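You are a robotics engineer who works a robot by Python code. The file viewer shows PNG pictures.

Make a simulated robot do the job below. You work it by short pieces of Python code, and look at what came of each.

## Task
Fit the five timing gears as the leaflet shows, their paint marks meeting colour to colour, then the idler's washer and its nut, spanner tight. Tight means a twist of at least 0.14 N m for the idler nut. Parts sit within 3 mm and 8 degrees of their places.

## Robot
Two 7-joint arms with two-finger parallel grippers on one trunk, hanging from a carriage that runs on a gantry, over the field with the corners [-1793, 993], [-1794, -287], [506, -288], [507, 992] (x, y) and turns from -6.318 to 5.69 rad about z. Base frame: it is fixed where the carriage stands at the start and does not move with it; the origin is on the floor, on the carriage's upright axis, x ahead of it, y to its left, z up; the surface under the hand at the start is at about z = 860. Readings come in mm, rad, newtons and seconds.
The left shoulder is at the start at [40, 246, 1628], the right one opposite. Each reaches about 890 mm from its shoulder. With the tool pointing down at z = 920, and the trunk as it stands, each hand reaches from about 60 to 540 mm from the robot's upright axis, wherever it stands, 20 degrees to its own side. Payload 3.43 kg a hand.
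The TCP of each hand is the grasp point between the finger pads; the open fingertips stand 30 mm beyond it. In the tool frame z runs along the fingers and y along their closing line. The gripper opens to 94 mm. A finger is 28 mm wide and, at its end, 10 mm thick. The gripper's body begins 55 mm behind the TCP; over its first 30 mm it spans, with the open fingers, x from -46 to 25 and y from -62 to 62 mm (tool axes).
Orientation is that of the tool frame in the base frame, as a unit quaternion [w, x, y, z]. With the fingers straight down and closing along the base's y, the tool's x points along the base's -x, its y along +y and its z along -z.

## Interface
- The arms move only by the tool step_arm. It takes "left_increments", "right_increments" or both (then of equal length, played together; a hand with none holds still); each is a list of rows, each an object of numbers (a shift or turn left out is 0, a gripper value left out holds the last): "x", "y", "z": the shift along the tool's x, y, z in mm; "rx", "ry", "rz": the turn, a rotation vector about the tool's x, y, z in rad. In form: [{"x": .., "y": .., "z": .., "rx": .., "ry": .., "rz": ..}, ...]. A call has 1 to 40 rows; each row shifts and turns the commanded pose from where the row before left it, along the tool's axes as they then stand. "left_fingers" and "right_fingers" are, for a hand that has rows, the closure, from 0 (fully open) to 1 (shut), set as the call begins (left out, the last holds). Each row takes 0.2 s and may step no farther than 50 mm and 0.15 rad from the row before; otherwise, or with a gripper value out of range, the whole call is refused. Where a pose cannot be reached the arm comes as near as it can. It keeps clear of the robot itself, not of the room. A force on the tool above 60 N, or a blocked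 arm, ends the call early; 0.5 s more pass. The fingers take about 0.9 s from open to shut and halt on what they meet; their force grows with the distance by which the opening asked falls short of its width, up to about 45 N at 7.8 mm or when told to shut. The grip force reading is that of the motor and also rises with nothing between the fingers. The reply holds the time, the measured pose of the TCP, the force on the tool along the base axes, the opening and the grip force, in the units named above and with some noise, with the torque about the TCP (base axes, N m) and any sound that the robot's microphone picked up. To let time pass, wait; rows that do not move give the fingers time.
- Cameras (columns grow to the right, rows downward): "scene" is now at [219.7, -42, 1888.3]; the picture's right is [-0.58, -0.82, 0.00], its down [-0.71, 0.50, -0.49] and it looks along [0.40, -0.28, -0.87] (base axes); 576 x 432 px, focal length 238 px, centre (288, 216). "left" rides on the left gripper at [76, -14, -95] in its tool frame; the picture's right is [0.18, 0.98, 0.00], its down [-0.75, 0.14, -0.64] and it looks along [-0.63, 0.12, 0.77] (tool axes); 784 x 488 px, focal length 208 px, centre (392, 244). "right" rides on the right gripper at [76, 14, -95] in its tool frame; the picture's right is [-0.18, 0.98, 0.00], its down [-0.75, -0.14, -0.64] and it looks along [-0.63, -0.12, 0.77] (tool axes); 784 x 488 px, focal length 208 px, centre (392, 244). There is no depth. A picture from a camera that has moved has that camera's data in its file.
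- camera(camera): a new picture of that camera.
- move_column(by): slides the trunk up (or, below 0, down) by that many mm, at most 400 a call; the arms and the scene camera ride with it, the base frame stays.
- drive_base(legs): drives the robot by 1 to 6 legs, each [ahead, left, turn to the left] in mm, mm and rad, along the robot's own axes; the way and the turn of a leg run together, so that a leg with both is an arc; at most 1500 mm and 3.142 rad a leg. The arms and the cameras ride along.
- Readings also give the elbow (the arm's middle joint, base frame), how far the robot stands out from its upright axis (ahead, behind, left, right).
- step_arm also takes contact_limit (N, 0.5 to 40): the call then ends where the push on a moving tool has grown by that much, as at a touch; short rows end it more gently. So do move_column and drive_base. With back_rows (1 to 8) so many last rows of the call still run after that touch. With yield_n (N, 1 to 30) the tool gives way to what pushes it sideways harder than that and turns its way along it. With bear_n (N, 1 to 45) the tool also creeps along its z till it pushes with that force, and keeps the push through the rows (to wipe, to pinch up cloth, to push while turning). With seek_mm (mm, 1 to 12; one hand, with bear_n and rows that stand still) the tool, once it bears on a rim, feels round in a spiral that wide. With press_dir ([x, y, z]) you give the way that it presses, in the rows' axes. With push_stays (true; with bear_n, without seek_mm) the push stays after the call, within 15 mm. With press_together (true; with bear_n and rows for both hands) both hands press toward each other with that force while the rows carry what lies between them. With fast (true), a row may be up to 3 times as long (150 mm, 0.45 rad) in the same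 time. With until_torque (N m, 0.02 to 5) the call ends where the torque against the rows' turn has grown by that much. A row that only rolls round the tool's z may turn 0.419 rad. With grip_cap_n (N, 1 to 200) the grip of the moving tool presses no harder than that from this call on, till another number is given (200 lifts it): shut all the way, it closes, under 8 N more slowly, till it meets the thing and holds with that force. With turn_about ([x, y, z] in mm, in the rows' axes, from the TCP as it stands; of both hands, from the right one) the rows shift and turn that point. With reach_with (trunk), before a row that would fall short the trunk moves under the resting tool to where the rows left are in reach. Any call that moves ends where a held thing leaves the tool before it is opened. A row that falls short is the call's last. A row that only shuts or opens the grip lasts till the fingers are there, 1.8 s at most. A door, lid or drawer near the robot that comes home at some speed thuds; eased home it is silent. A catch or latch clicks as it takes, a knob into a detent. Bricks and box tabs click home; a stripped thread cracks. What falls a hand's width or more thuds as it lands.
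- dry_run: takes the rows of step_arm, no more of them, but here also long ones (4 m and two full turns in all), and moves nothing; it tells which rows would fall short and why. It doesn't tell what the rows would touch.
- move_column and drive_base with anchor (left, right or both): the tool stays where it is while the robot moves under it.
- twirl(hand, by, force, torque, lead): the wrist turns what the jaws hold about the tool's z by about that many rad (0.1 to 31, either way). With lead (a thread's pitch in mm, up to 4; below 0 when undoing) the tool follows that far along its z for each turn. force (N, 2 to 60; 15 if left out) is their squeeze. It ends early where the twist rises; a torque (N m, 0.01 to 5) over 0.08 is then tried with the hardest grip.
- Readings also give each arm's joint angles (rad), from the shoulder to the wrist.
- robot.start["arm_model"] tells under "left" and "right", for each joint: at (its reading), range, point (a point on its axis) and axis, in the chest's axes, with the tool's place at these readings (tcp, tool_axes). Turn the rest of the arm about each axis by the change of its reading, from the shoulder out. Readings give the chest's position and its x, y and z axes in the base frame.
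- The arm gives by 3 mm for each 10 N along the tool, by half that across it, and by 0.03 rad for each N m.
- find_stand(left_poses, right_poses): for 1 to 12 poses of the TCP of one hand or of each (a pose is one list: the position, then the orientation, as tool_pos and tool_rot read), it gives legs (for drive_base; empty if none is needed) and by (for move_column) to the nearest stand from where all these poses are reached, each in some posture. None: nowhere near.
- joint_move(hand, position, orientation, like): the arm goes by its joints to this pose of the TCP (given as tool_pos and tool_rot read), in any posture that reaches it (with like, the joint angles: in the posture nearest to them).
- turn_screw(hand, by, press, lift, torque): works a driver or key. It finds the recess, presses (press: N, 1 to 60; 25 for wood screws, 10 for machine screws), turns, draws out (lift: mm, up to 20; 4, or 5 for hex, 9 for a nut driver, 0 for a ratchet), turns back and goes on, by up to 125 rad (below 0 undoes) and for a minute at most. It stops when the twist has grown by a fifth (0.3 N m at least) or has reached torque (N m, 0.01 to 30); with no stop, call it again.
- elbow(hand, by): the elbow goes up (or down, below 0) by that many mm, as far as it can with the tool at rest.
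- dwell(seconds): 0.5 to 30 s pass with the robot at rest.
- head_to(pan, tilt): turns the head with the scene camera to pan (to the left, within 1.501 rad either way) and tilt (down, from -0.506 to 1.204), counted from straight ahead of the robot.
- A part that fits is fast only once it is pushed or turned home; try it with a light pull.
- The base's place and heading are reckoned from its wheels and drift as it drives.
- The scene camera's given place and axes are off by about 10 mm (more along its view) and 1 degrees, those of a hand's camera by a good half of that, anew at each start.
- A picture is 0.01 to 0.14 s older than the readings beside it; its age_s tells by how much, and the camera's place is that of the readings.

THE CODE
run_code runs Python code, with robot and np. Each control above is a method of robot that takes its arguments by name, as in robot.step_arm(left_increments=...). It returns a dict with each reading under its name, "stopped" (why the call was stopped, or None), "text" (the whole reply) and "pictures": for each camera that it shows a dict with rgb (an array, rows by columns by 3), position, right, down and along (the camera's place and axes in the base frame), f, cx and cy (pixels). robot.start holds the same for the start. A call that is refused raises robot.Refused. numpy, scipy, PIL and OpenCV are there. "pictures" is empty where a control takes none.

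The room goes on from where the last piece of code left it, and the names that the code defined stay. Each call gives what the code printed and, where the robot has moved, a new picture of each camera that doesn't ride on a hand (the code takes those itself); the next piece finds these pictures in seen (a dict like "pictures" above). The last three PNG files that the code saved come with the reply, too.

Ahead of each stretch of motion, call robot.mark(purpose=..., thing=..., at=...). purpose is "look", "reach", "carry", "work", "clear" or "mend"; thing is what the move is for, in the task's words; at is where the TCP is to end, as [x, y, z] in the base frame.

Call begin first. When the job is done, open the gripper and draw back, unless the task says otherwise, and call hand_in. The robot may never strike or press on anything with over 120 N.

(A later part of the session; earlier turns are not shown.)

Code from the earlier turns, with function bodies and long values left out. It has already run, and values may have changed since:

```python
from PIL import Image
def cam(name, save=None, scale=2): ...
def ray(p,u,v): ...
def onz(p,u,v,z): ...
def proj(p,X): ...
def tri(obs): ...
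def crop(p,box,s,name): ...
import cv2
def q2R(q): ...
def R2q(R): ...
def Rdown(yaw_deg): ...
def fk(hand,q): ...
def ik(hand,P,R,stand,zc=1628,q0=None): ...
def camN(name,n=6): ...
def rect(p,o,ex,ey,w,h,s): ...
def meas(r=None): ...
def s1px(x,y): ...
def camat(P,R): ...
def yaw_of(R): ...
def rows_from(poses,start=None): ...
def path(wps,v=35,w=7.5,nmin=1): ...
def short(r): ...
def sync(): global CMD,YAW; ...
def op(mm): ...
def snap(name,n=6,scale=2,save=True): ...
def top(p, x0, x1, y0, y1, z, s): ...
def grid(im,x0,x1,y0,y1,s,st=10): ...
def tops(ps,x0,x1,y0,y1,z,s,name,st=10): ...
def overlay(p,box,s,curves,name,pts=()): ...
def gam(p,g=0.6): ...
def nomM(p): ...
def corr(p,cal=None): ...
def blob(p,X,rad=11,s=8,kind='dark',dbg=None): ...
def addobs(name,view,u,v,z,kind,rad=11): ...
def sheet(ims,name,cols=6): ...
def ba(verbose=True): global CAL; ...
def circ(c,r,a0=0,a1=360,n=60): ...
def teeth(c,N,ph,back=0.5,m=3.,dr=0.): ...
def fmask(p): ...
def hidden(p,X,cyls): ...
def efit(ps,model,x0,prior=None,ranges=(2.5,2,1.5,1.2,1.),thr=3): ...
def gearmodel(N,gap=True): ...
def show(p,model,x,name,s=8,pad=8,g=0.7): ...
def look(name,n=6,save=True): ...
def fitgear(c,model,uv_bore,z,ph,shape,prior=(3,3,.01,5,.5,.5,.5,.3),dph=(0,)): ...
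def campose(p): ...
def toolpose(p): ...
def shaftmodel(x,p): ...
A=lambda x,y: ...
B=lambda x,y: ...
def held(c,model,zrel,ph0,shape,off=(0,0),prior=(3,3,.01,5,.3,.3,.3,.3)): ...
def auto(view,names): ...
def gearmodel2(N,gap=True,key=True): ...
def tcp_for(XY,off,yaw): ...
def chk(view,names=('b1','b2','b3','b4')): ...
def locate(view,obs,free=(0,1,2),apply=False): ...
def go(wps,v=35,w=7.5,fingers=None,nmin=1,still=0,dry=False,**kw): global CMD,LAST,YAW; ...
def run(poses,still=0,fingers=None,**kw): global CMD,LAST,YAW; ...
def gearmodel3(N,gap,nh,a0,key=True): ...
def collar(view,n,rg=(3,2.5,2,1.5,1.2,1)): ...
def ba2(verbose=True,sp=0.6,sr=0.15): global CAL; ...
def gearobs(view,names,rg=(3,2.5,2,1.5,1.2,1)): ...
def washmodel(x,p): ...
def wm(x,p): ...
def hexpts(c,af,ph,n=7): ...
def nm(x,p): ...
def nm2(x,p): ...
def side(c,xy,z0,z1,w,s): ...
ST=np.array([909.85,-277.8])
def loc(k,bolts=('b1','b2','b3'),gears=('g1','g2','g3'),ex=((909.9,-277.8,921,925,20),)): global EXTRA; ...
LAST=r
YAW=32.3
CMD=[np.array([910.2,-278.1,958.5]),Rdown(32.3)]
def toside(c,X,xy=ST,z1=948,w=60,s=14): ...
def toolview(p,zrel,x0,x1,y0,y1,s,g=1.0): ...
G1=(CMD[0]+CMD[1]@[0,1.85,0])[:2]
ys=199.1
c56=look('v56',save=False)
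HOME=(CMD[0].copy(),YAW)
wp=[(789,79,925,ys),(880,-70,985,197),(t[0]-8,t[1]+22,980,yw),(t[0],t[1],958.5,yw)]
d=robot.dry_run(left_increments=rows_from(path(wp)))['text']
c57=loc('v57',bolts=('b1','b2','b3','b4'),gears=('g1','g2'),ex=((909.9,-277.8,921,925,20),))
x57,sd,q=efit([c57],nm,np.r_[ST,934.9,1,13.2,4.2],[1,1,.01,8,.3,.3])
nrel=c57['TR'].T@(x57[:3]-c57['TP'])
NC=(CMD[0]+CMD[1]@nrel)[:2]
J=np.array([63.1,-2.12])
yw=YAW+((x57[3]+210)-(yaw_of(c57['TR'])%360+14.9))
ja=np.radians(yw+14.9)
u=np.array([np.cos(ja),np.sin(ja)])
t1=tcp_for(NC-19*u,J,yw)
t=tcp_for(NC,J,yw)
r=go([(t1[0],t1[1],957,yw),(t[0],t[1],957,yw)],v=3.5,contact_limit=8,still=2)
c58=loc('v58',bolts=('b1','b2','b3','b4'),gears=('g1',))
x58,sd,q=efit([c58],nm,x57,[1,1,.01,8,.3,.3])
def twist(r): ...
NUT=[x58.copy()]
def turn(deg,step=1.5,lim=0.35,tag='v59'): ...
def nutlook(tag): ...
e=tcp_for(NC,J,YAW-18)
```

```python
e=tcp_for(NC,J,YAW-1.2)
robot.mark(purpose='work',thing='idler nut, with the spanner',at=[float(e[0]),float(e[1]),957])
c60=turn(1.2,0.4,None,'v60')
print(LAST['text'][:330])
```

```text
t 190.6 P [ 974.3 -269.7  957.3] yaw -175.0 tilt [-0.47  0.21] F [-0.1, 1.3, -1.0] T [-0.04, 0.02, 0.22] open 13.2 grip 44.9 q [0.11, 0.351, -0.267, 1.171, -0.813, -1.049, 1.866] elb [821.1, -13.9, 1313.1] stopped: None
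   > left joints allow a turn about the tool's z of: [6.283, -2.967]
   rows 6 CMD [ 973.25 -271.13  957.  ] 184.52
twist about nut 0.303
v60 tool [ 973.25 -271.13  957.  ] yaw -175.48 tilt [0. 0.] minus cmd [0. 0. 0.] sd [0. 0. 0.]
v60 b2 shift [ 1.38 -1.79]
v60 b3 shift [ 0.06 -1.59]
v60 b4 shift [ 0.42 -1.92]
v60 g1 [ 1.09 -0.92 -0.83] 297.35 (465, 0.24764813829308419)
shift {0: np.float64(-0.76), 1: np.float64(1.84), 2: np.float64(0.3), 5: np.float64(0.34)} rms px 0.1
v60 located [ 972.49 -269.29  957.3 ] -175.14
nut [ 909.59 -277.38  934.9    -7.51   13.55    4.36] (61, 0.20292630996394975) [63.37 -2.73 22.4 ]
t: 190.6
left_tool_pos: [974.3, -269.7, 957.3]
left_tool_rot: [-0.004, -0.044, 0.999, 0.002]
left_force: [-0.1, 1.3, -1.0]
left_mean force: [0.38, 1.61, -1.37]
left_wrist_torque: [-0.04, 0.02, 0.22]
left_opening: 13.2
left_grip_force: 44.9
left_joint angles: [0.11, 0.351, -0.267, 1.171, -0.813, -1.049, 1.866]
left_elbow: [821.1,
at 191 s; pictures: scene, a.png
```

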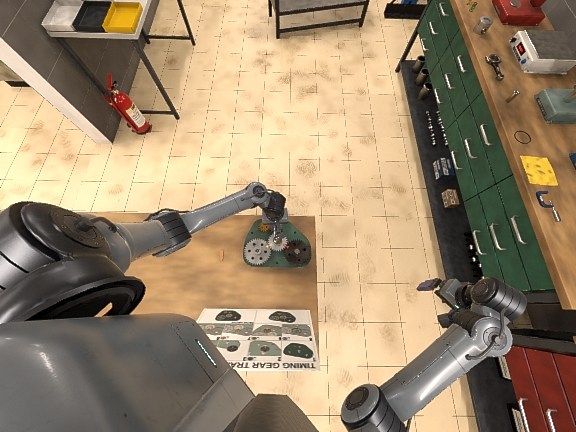

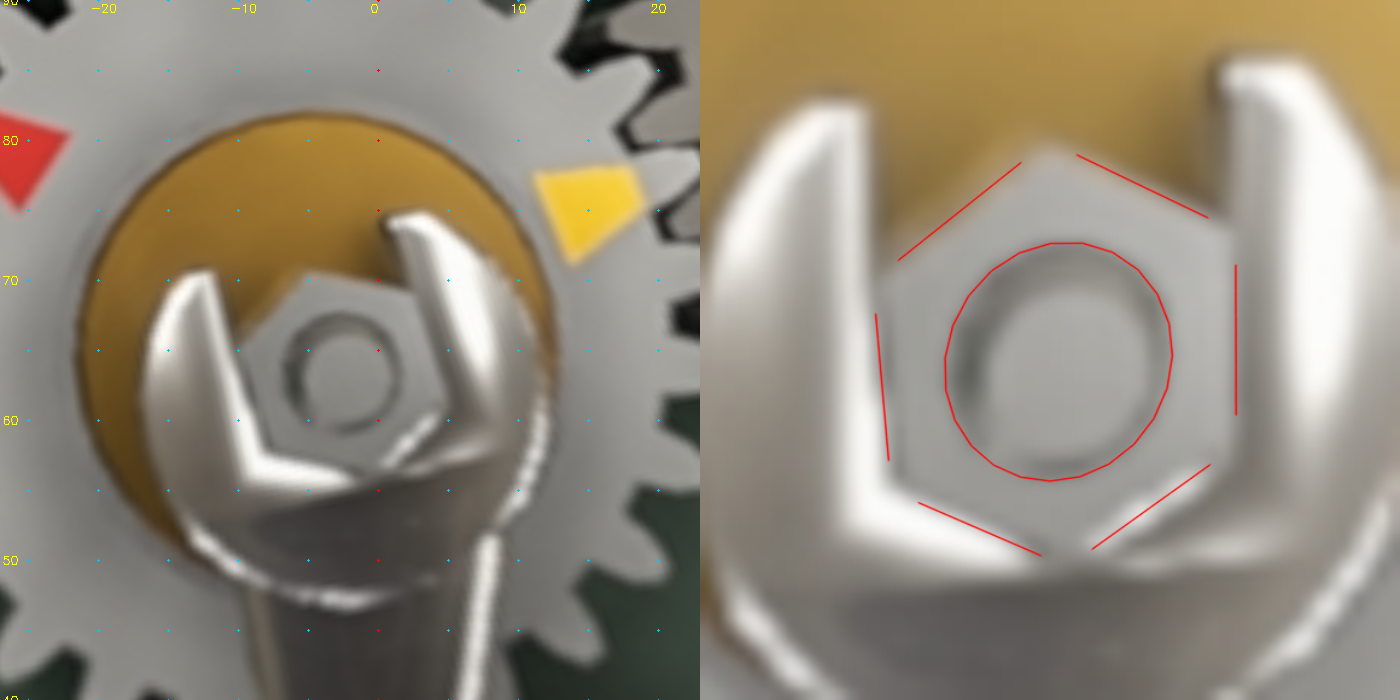

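```python
yw=YAW+2.4; ja=np.radians(yw+14.9); u=np.array([np.cos(ja),np.sin(ja)])
t0=tcp_for(NC-0.5*u,J,yw); t1=tcp_for(NC-20*u,J,yw)
robot.mark(purpose='clear',thing='spanner, off the idler nut',at=[float(t1[0]),float(t1[1]),959])
r=go([(t0[0],t0[1],957,yw),(t1[0],t1[1],959,yw)],v=5,w=2.5,contact_limit=10)
assert not r['stopped']
look('v61',save=False); c61=loc('v61',bolts=('b2','b3','b4'),gears=('g1',))
x,sd,q=efit([c61],nm,NUT[-1],[1,1,.01,8,.3,.3]); print('nut',x,q)
H=HOME[0]
robot.mark(purpose='carry',thing='spanner',at=[float(v) for v in H])
r=go([(t1[0]-2,t1[1]+14,982,yw+1),(885,-75,985,194),(H[0]+3,H[1]-5,925,HOME[1]),(H[0],H[1],897,HOME[1])],v=32)
r=go([(H[0],H[1],888.8,HOME[1])],v=3,contact_limit=6,still=1)
c62=look('v62')
sheet([toolview(c61,24,40,105,-35,25,10)],'a.png',1)
```

```text
t 192.4 P [ 993.1 -261.6  959.3] yaw -172.9 tilt [-0.36  0.21] F [-0.2, 0.4, -0.6] T [0.02, 0.05, 0.0] open 13.2 grip 44.8 q [0.12, 0.361, -0.227, 1.147, -0.827, -1.044, 1.866] elb [825.6, -14.0, 1310.9] stopped: None
   > left joints allow a turn about the tool's z of: [6.283, -2.967]
   rows 6 CMD [ 991.47 -261.08  959.  ] 186.92
v61 tool [ 991.47 -261.08  959.  ] yaw -173.08 tilt [0. 0.] minus cmd [0. 0. 0.] sd [0. 0. 0.]
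v61 b2 shift [ 0.98 -1.21]
v61 b3 shift [ 0.86 -0.61]
v61 b4 shift [ 1.04 -0.75]
v61 g1 [ 1.03 -0.78 -0.79] 297.87 (328, 0.23709965728614474)
shift {0: np.float64(-1.1), 1: np.float64(0.87), 2: np.float64(0.57), 5: np.float64(-0.0)} rms px 0.13
v61 located [ 990.37 -260.21  959.57] -173.08
nut [ 909.53 -277.2   934.9    -6.74   13.34    4.22] (66, 0.10547087048833341)
t 195.9 P [786.1  83.2 900.5] yaw -160.9 tilt [-0.57 -0.1 ] F [0.1, 0.3, -1.2] T [-0.02, 0.02, -0.02] open 13.2 grip 44.8 q [-0.827, 0.503, -0.065, 1.456, -0.339, -0.527, 1.726] elb [671.8, 211.6, 1404.8] stopped: None
   > left joints allow a turn about the tool's z of: [6.109, -2.269]
   rows 16 CMD [786.35  82.73 897.  ] 199.1
t 197.2 P [786.6  83.3 892.9] yaw -160.9 tilt [-0.68 -0.11] F [0.0, 0.2, -1.4] T [-0.01, 0.0, -0.02] open 13.2 grip 44.7 q [-0.806, 0.494, -0.075, 1.422, -0.332, -0.517, 1.714] elb [677.5, 208.2, 1399.5] stopped: None
   > left joints allow a turn about the tool's z of: [6.109, -2.269]
   rows 5 CMD [786.35  82.73 888.8 ] 199.1
v62 tool [786.35  82.73 888.8 ] yaw -160.90 tilt [0. 0.] minus cmd [0. 0. 0.] sd [0. 0. 0.]
at 197 s; pictures: scene, v62.png, a.png
```

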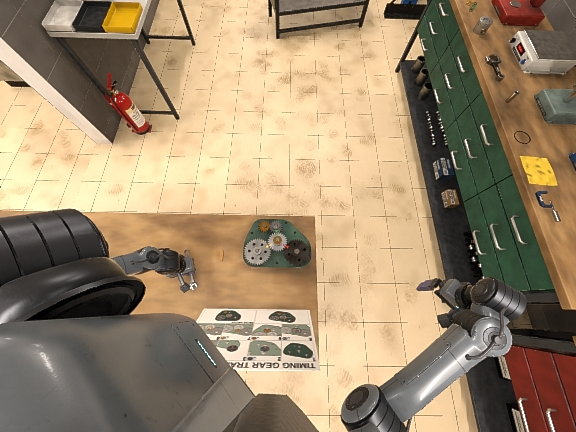

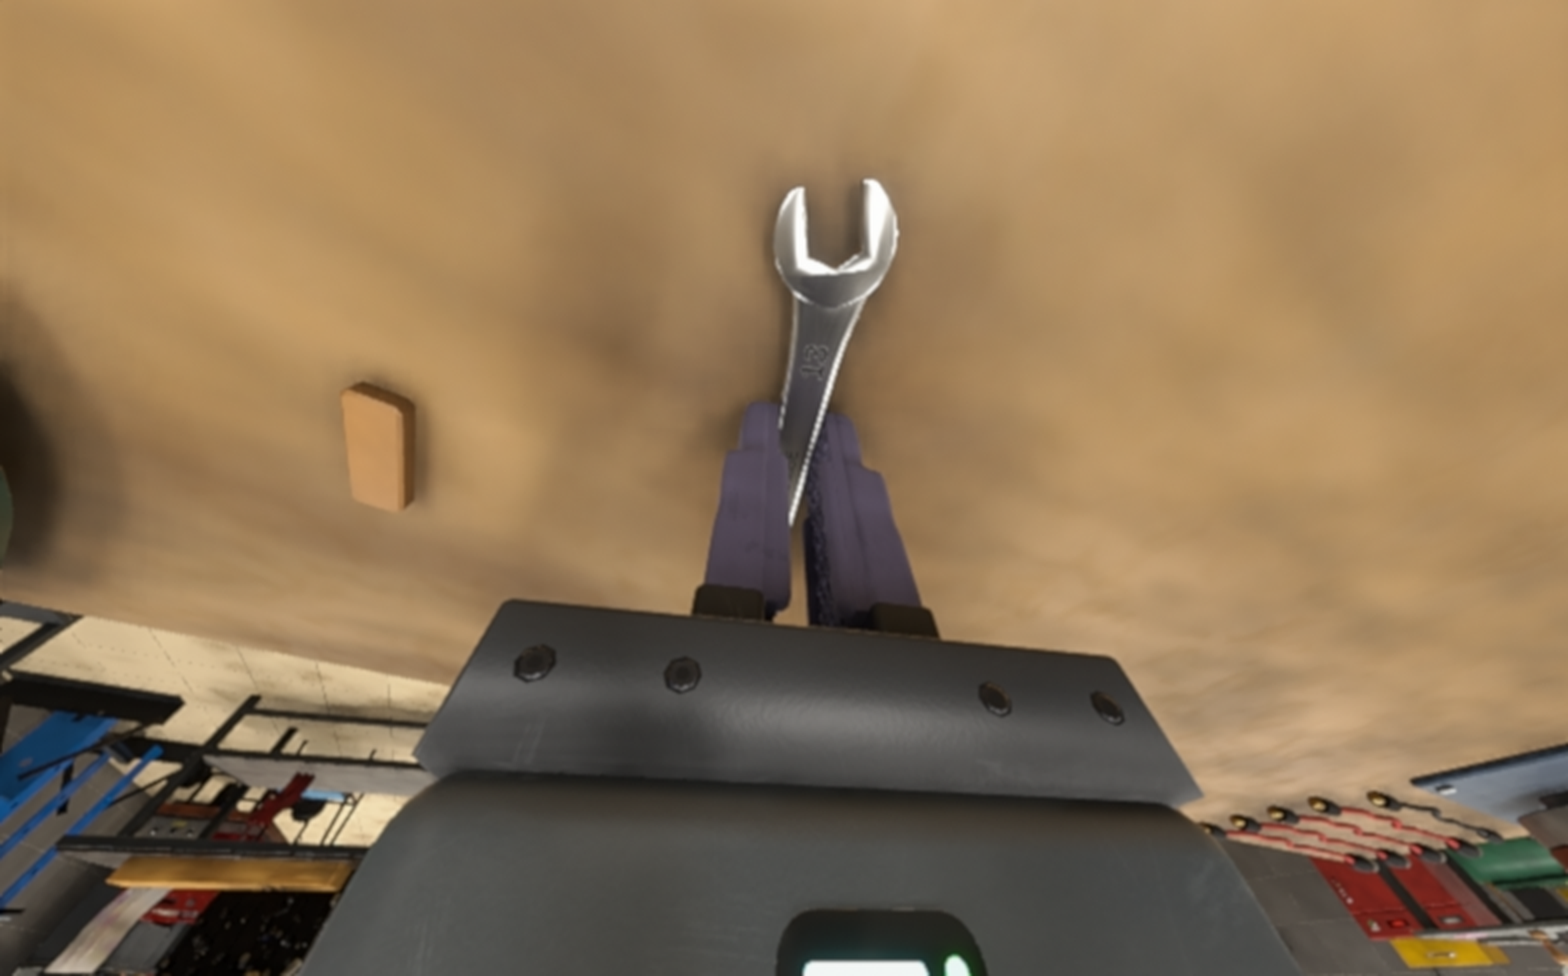

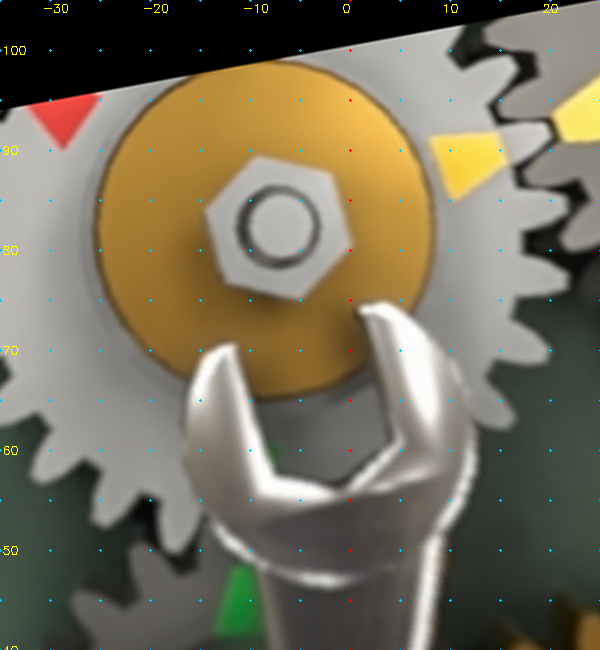

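```python
r=go([(H[0],H[1],886.6,HOME[1])],v=1.2,contact_limit=5,still=1)
robot.mark(purpose='clear',thing='spanner',at=[815,45,1060])
r=run([(CMD[0].copy(),CMD[1])],still=1,fingers=op(30))
assert r['left_opening']>22
r=go([(H[0]+1,H[1]-1,930,197),(815,45,1060,165)],fingers=0.0)
c63=look('v63')
S9=camN('scene',8); crop(S9,(160,190,335,380),7,'a.png')
c63=loc('v63',bolts=('b1','b2'),gears=('g1','g3'))
Image.fromarray(top(gam(c63,0.8),790,1030,-430,-120,900.5,4)).save('b.png')
```

```text
t 197.9 P [785.5  82.1 889.9] yaw -160.9 tilt [-0.47  0.04] F [-0.9, 0.4, 0.0] T [0.03, -0.08, -0.02] open 13.2 grip 45.4 q [-0.801, 0.49, -0.079, 1.414, -0.325, -0.515, 1.709] elb [675.7, 203.9, 1397.2] stopped: None
   > left joints allow a turn about the tool's z of: [6.109, -2.269]
   rows 3 CMD [786.35  82.73 886.6 ] 199.1
t 198.9 P [785.5  82.2 889.9] yaw -160.5 tilt [-0.38  0.17] F [0.7, 0.3, 0.3] T [0.02, 0.0, 0.0] open 30.1 grip 0.1 q [-0.803, 0.489, -0.077, 1.414, -0.323, -0.515, 1.71] elb [671.7, 205.7, 1397.1] stopped: None
   > left joints allow a turn about the tool's z of: [6.109, -2.269]
   rows 2 CMD [786.35  82.73 886.6 ] 199.1
t 200.8 P [ 816.7   44.9 1061.7] yaw 165.1 tilt [-0.31  0.27] F [-0.4, 0.3, -0.1] T [-0.04, -0.01, -0.02] open 94.0 grip 0.0 q [-1.159, 0.852, 0.12, 2.082, -0.583, -0.721, 1.712] elb [746.7, 273.8, 1510.4] stopped: None
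   > left joints allow a turn about the tool's z of: [5.061, -2.094]
   rows 7 CMD [ 815.   45. 1060.] 165.0
v63 tool [ 815.   45. 1060.] yaw 165.00 tilt [0. 0.] minus cmd [0. 0. 0.] sd [0. 0. 0.]
v63 b1 shift [-0.26 -1.37]
v63 g1 [-1.86  1.17  1.92] 297.76 (662, 0.2190913512460385)
v63 g3 [-2.64  2.83  3.63] 6.42 (309, 0.23607067769697537)
shift {0: np.float64(0.51), 1: np.float64(0.76), 2: np.float64(-0.44), 5: np.float64(0.01)} rms px 0.2
v63 located [ 815.51   45.76 1059.56] 165.01
at 201 s; pictures: scene, v63.png, a.png, b.png
```

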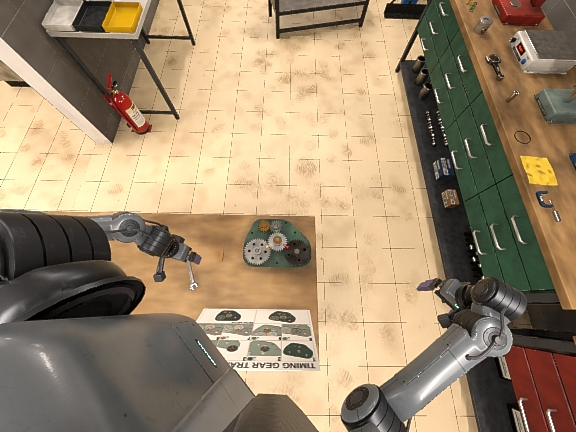

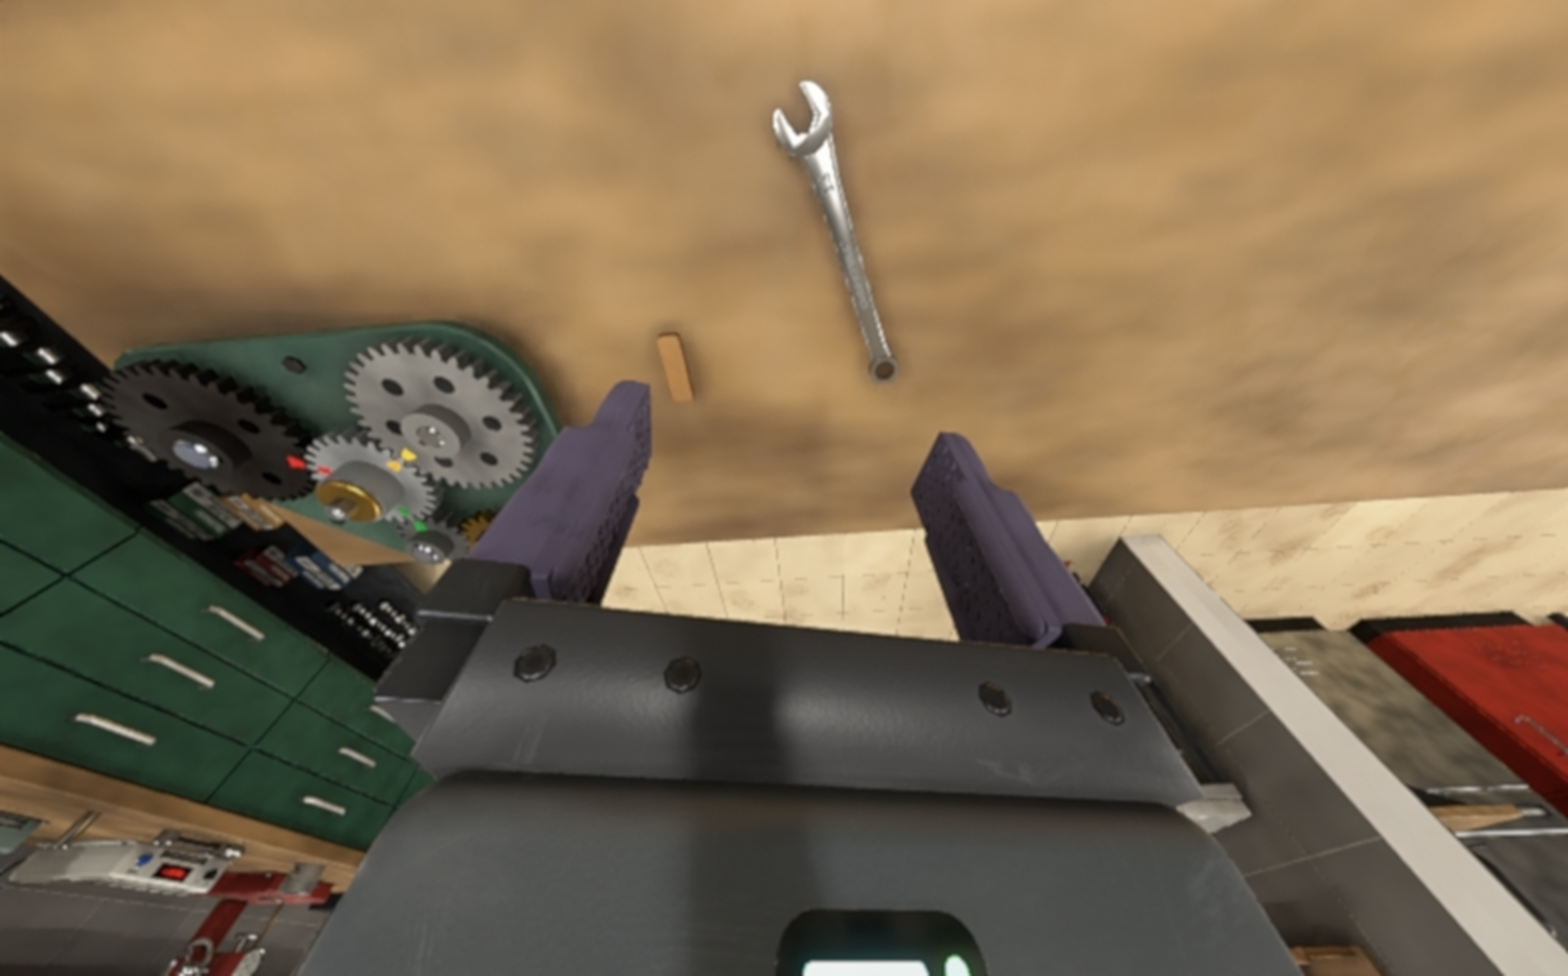

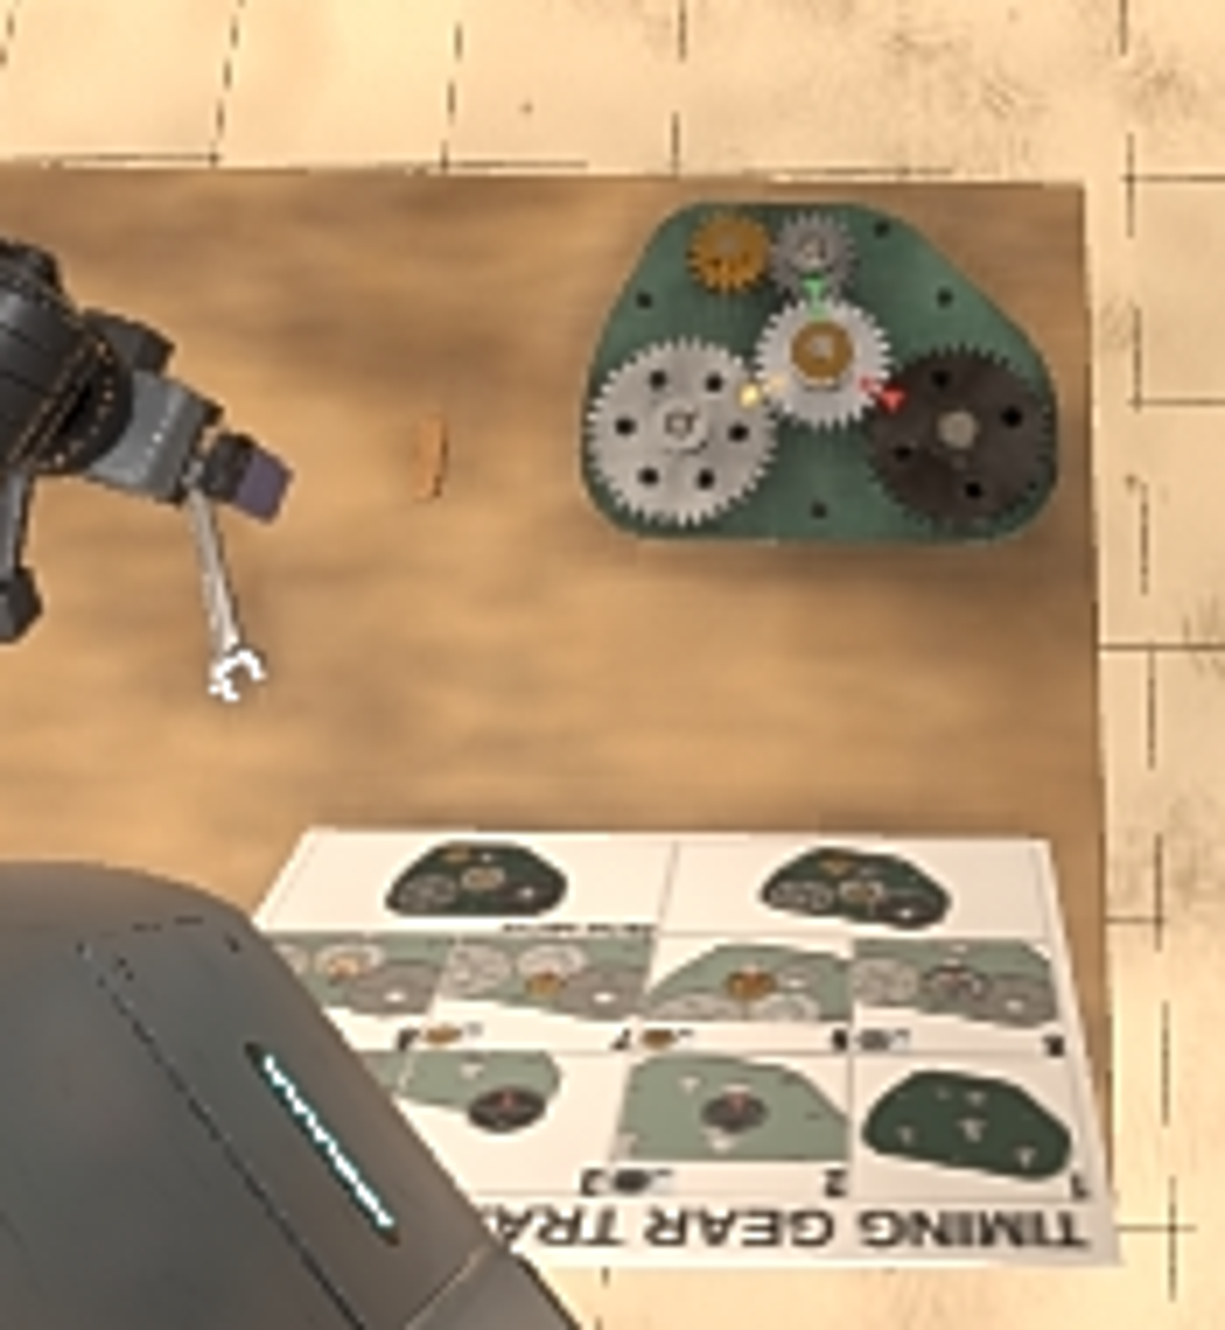

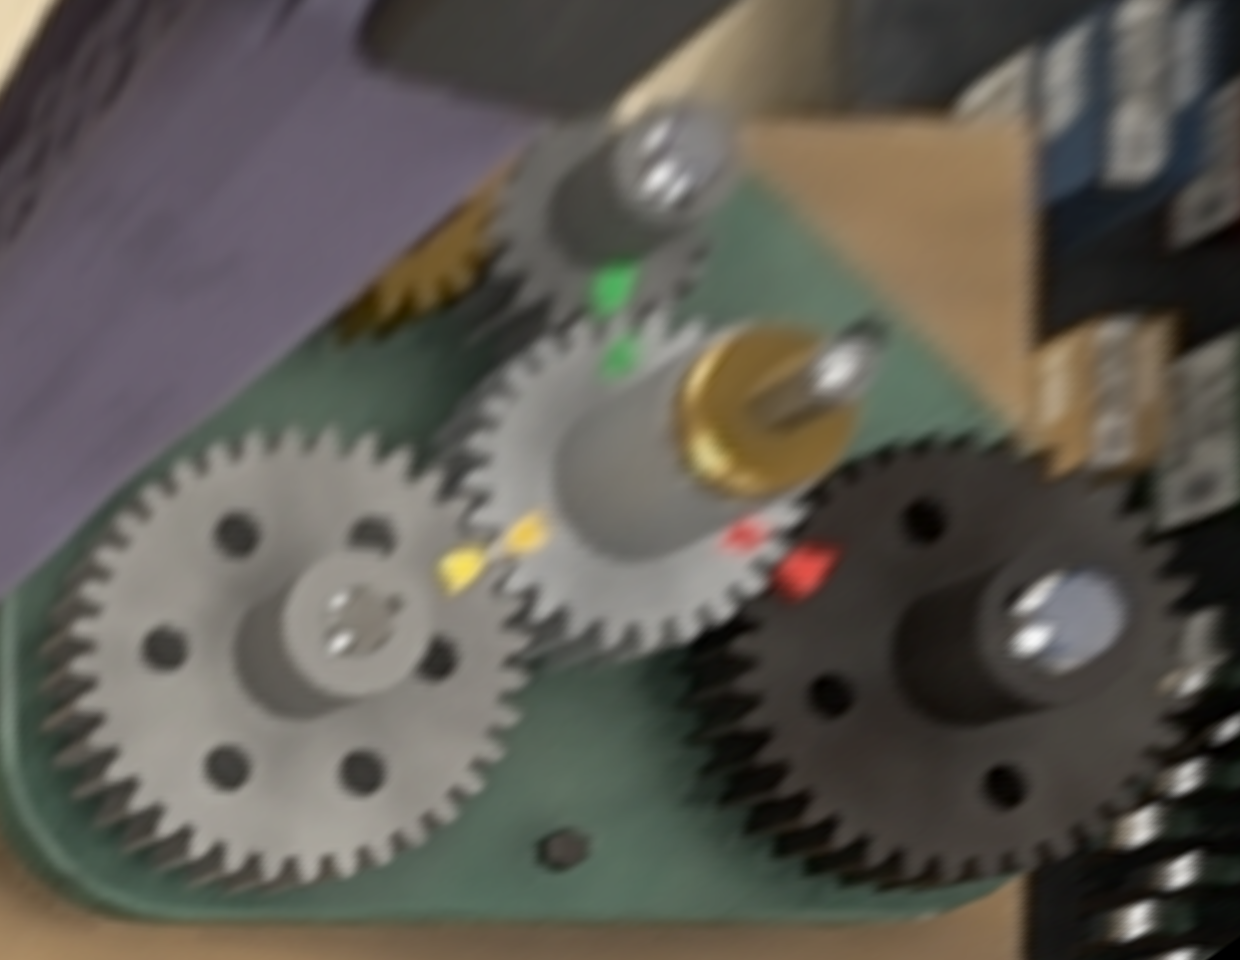

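Request:
hand_in()

```text
Handed in.
```

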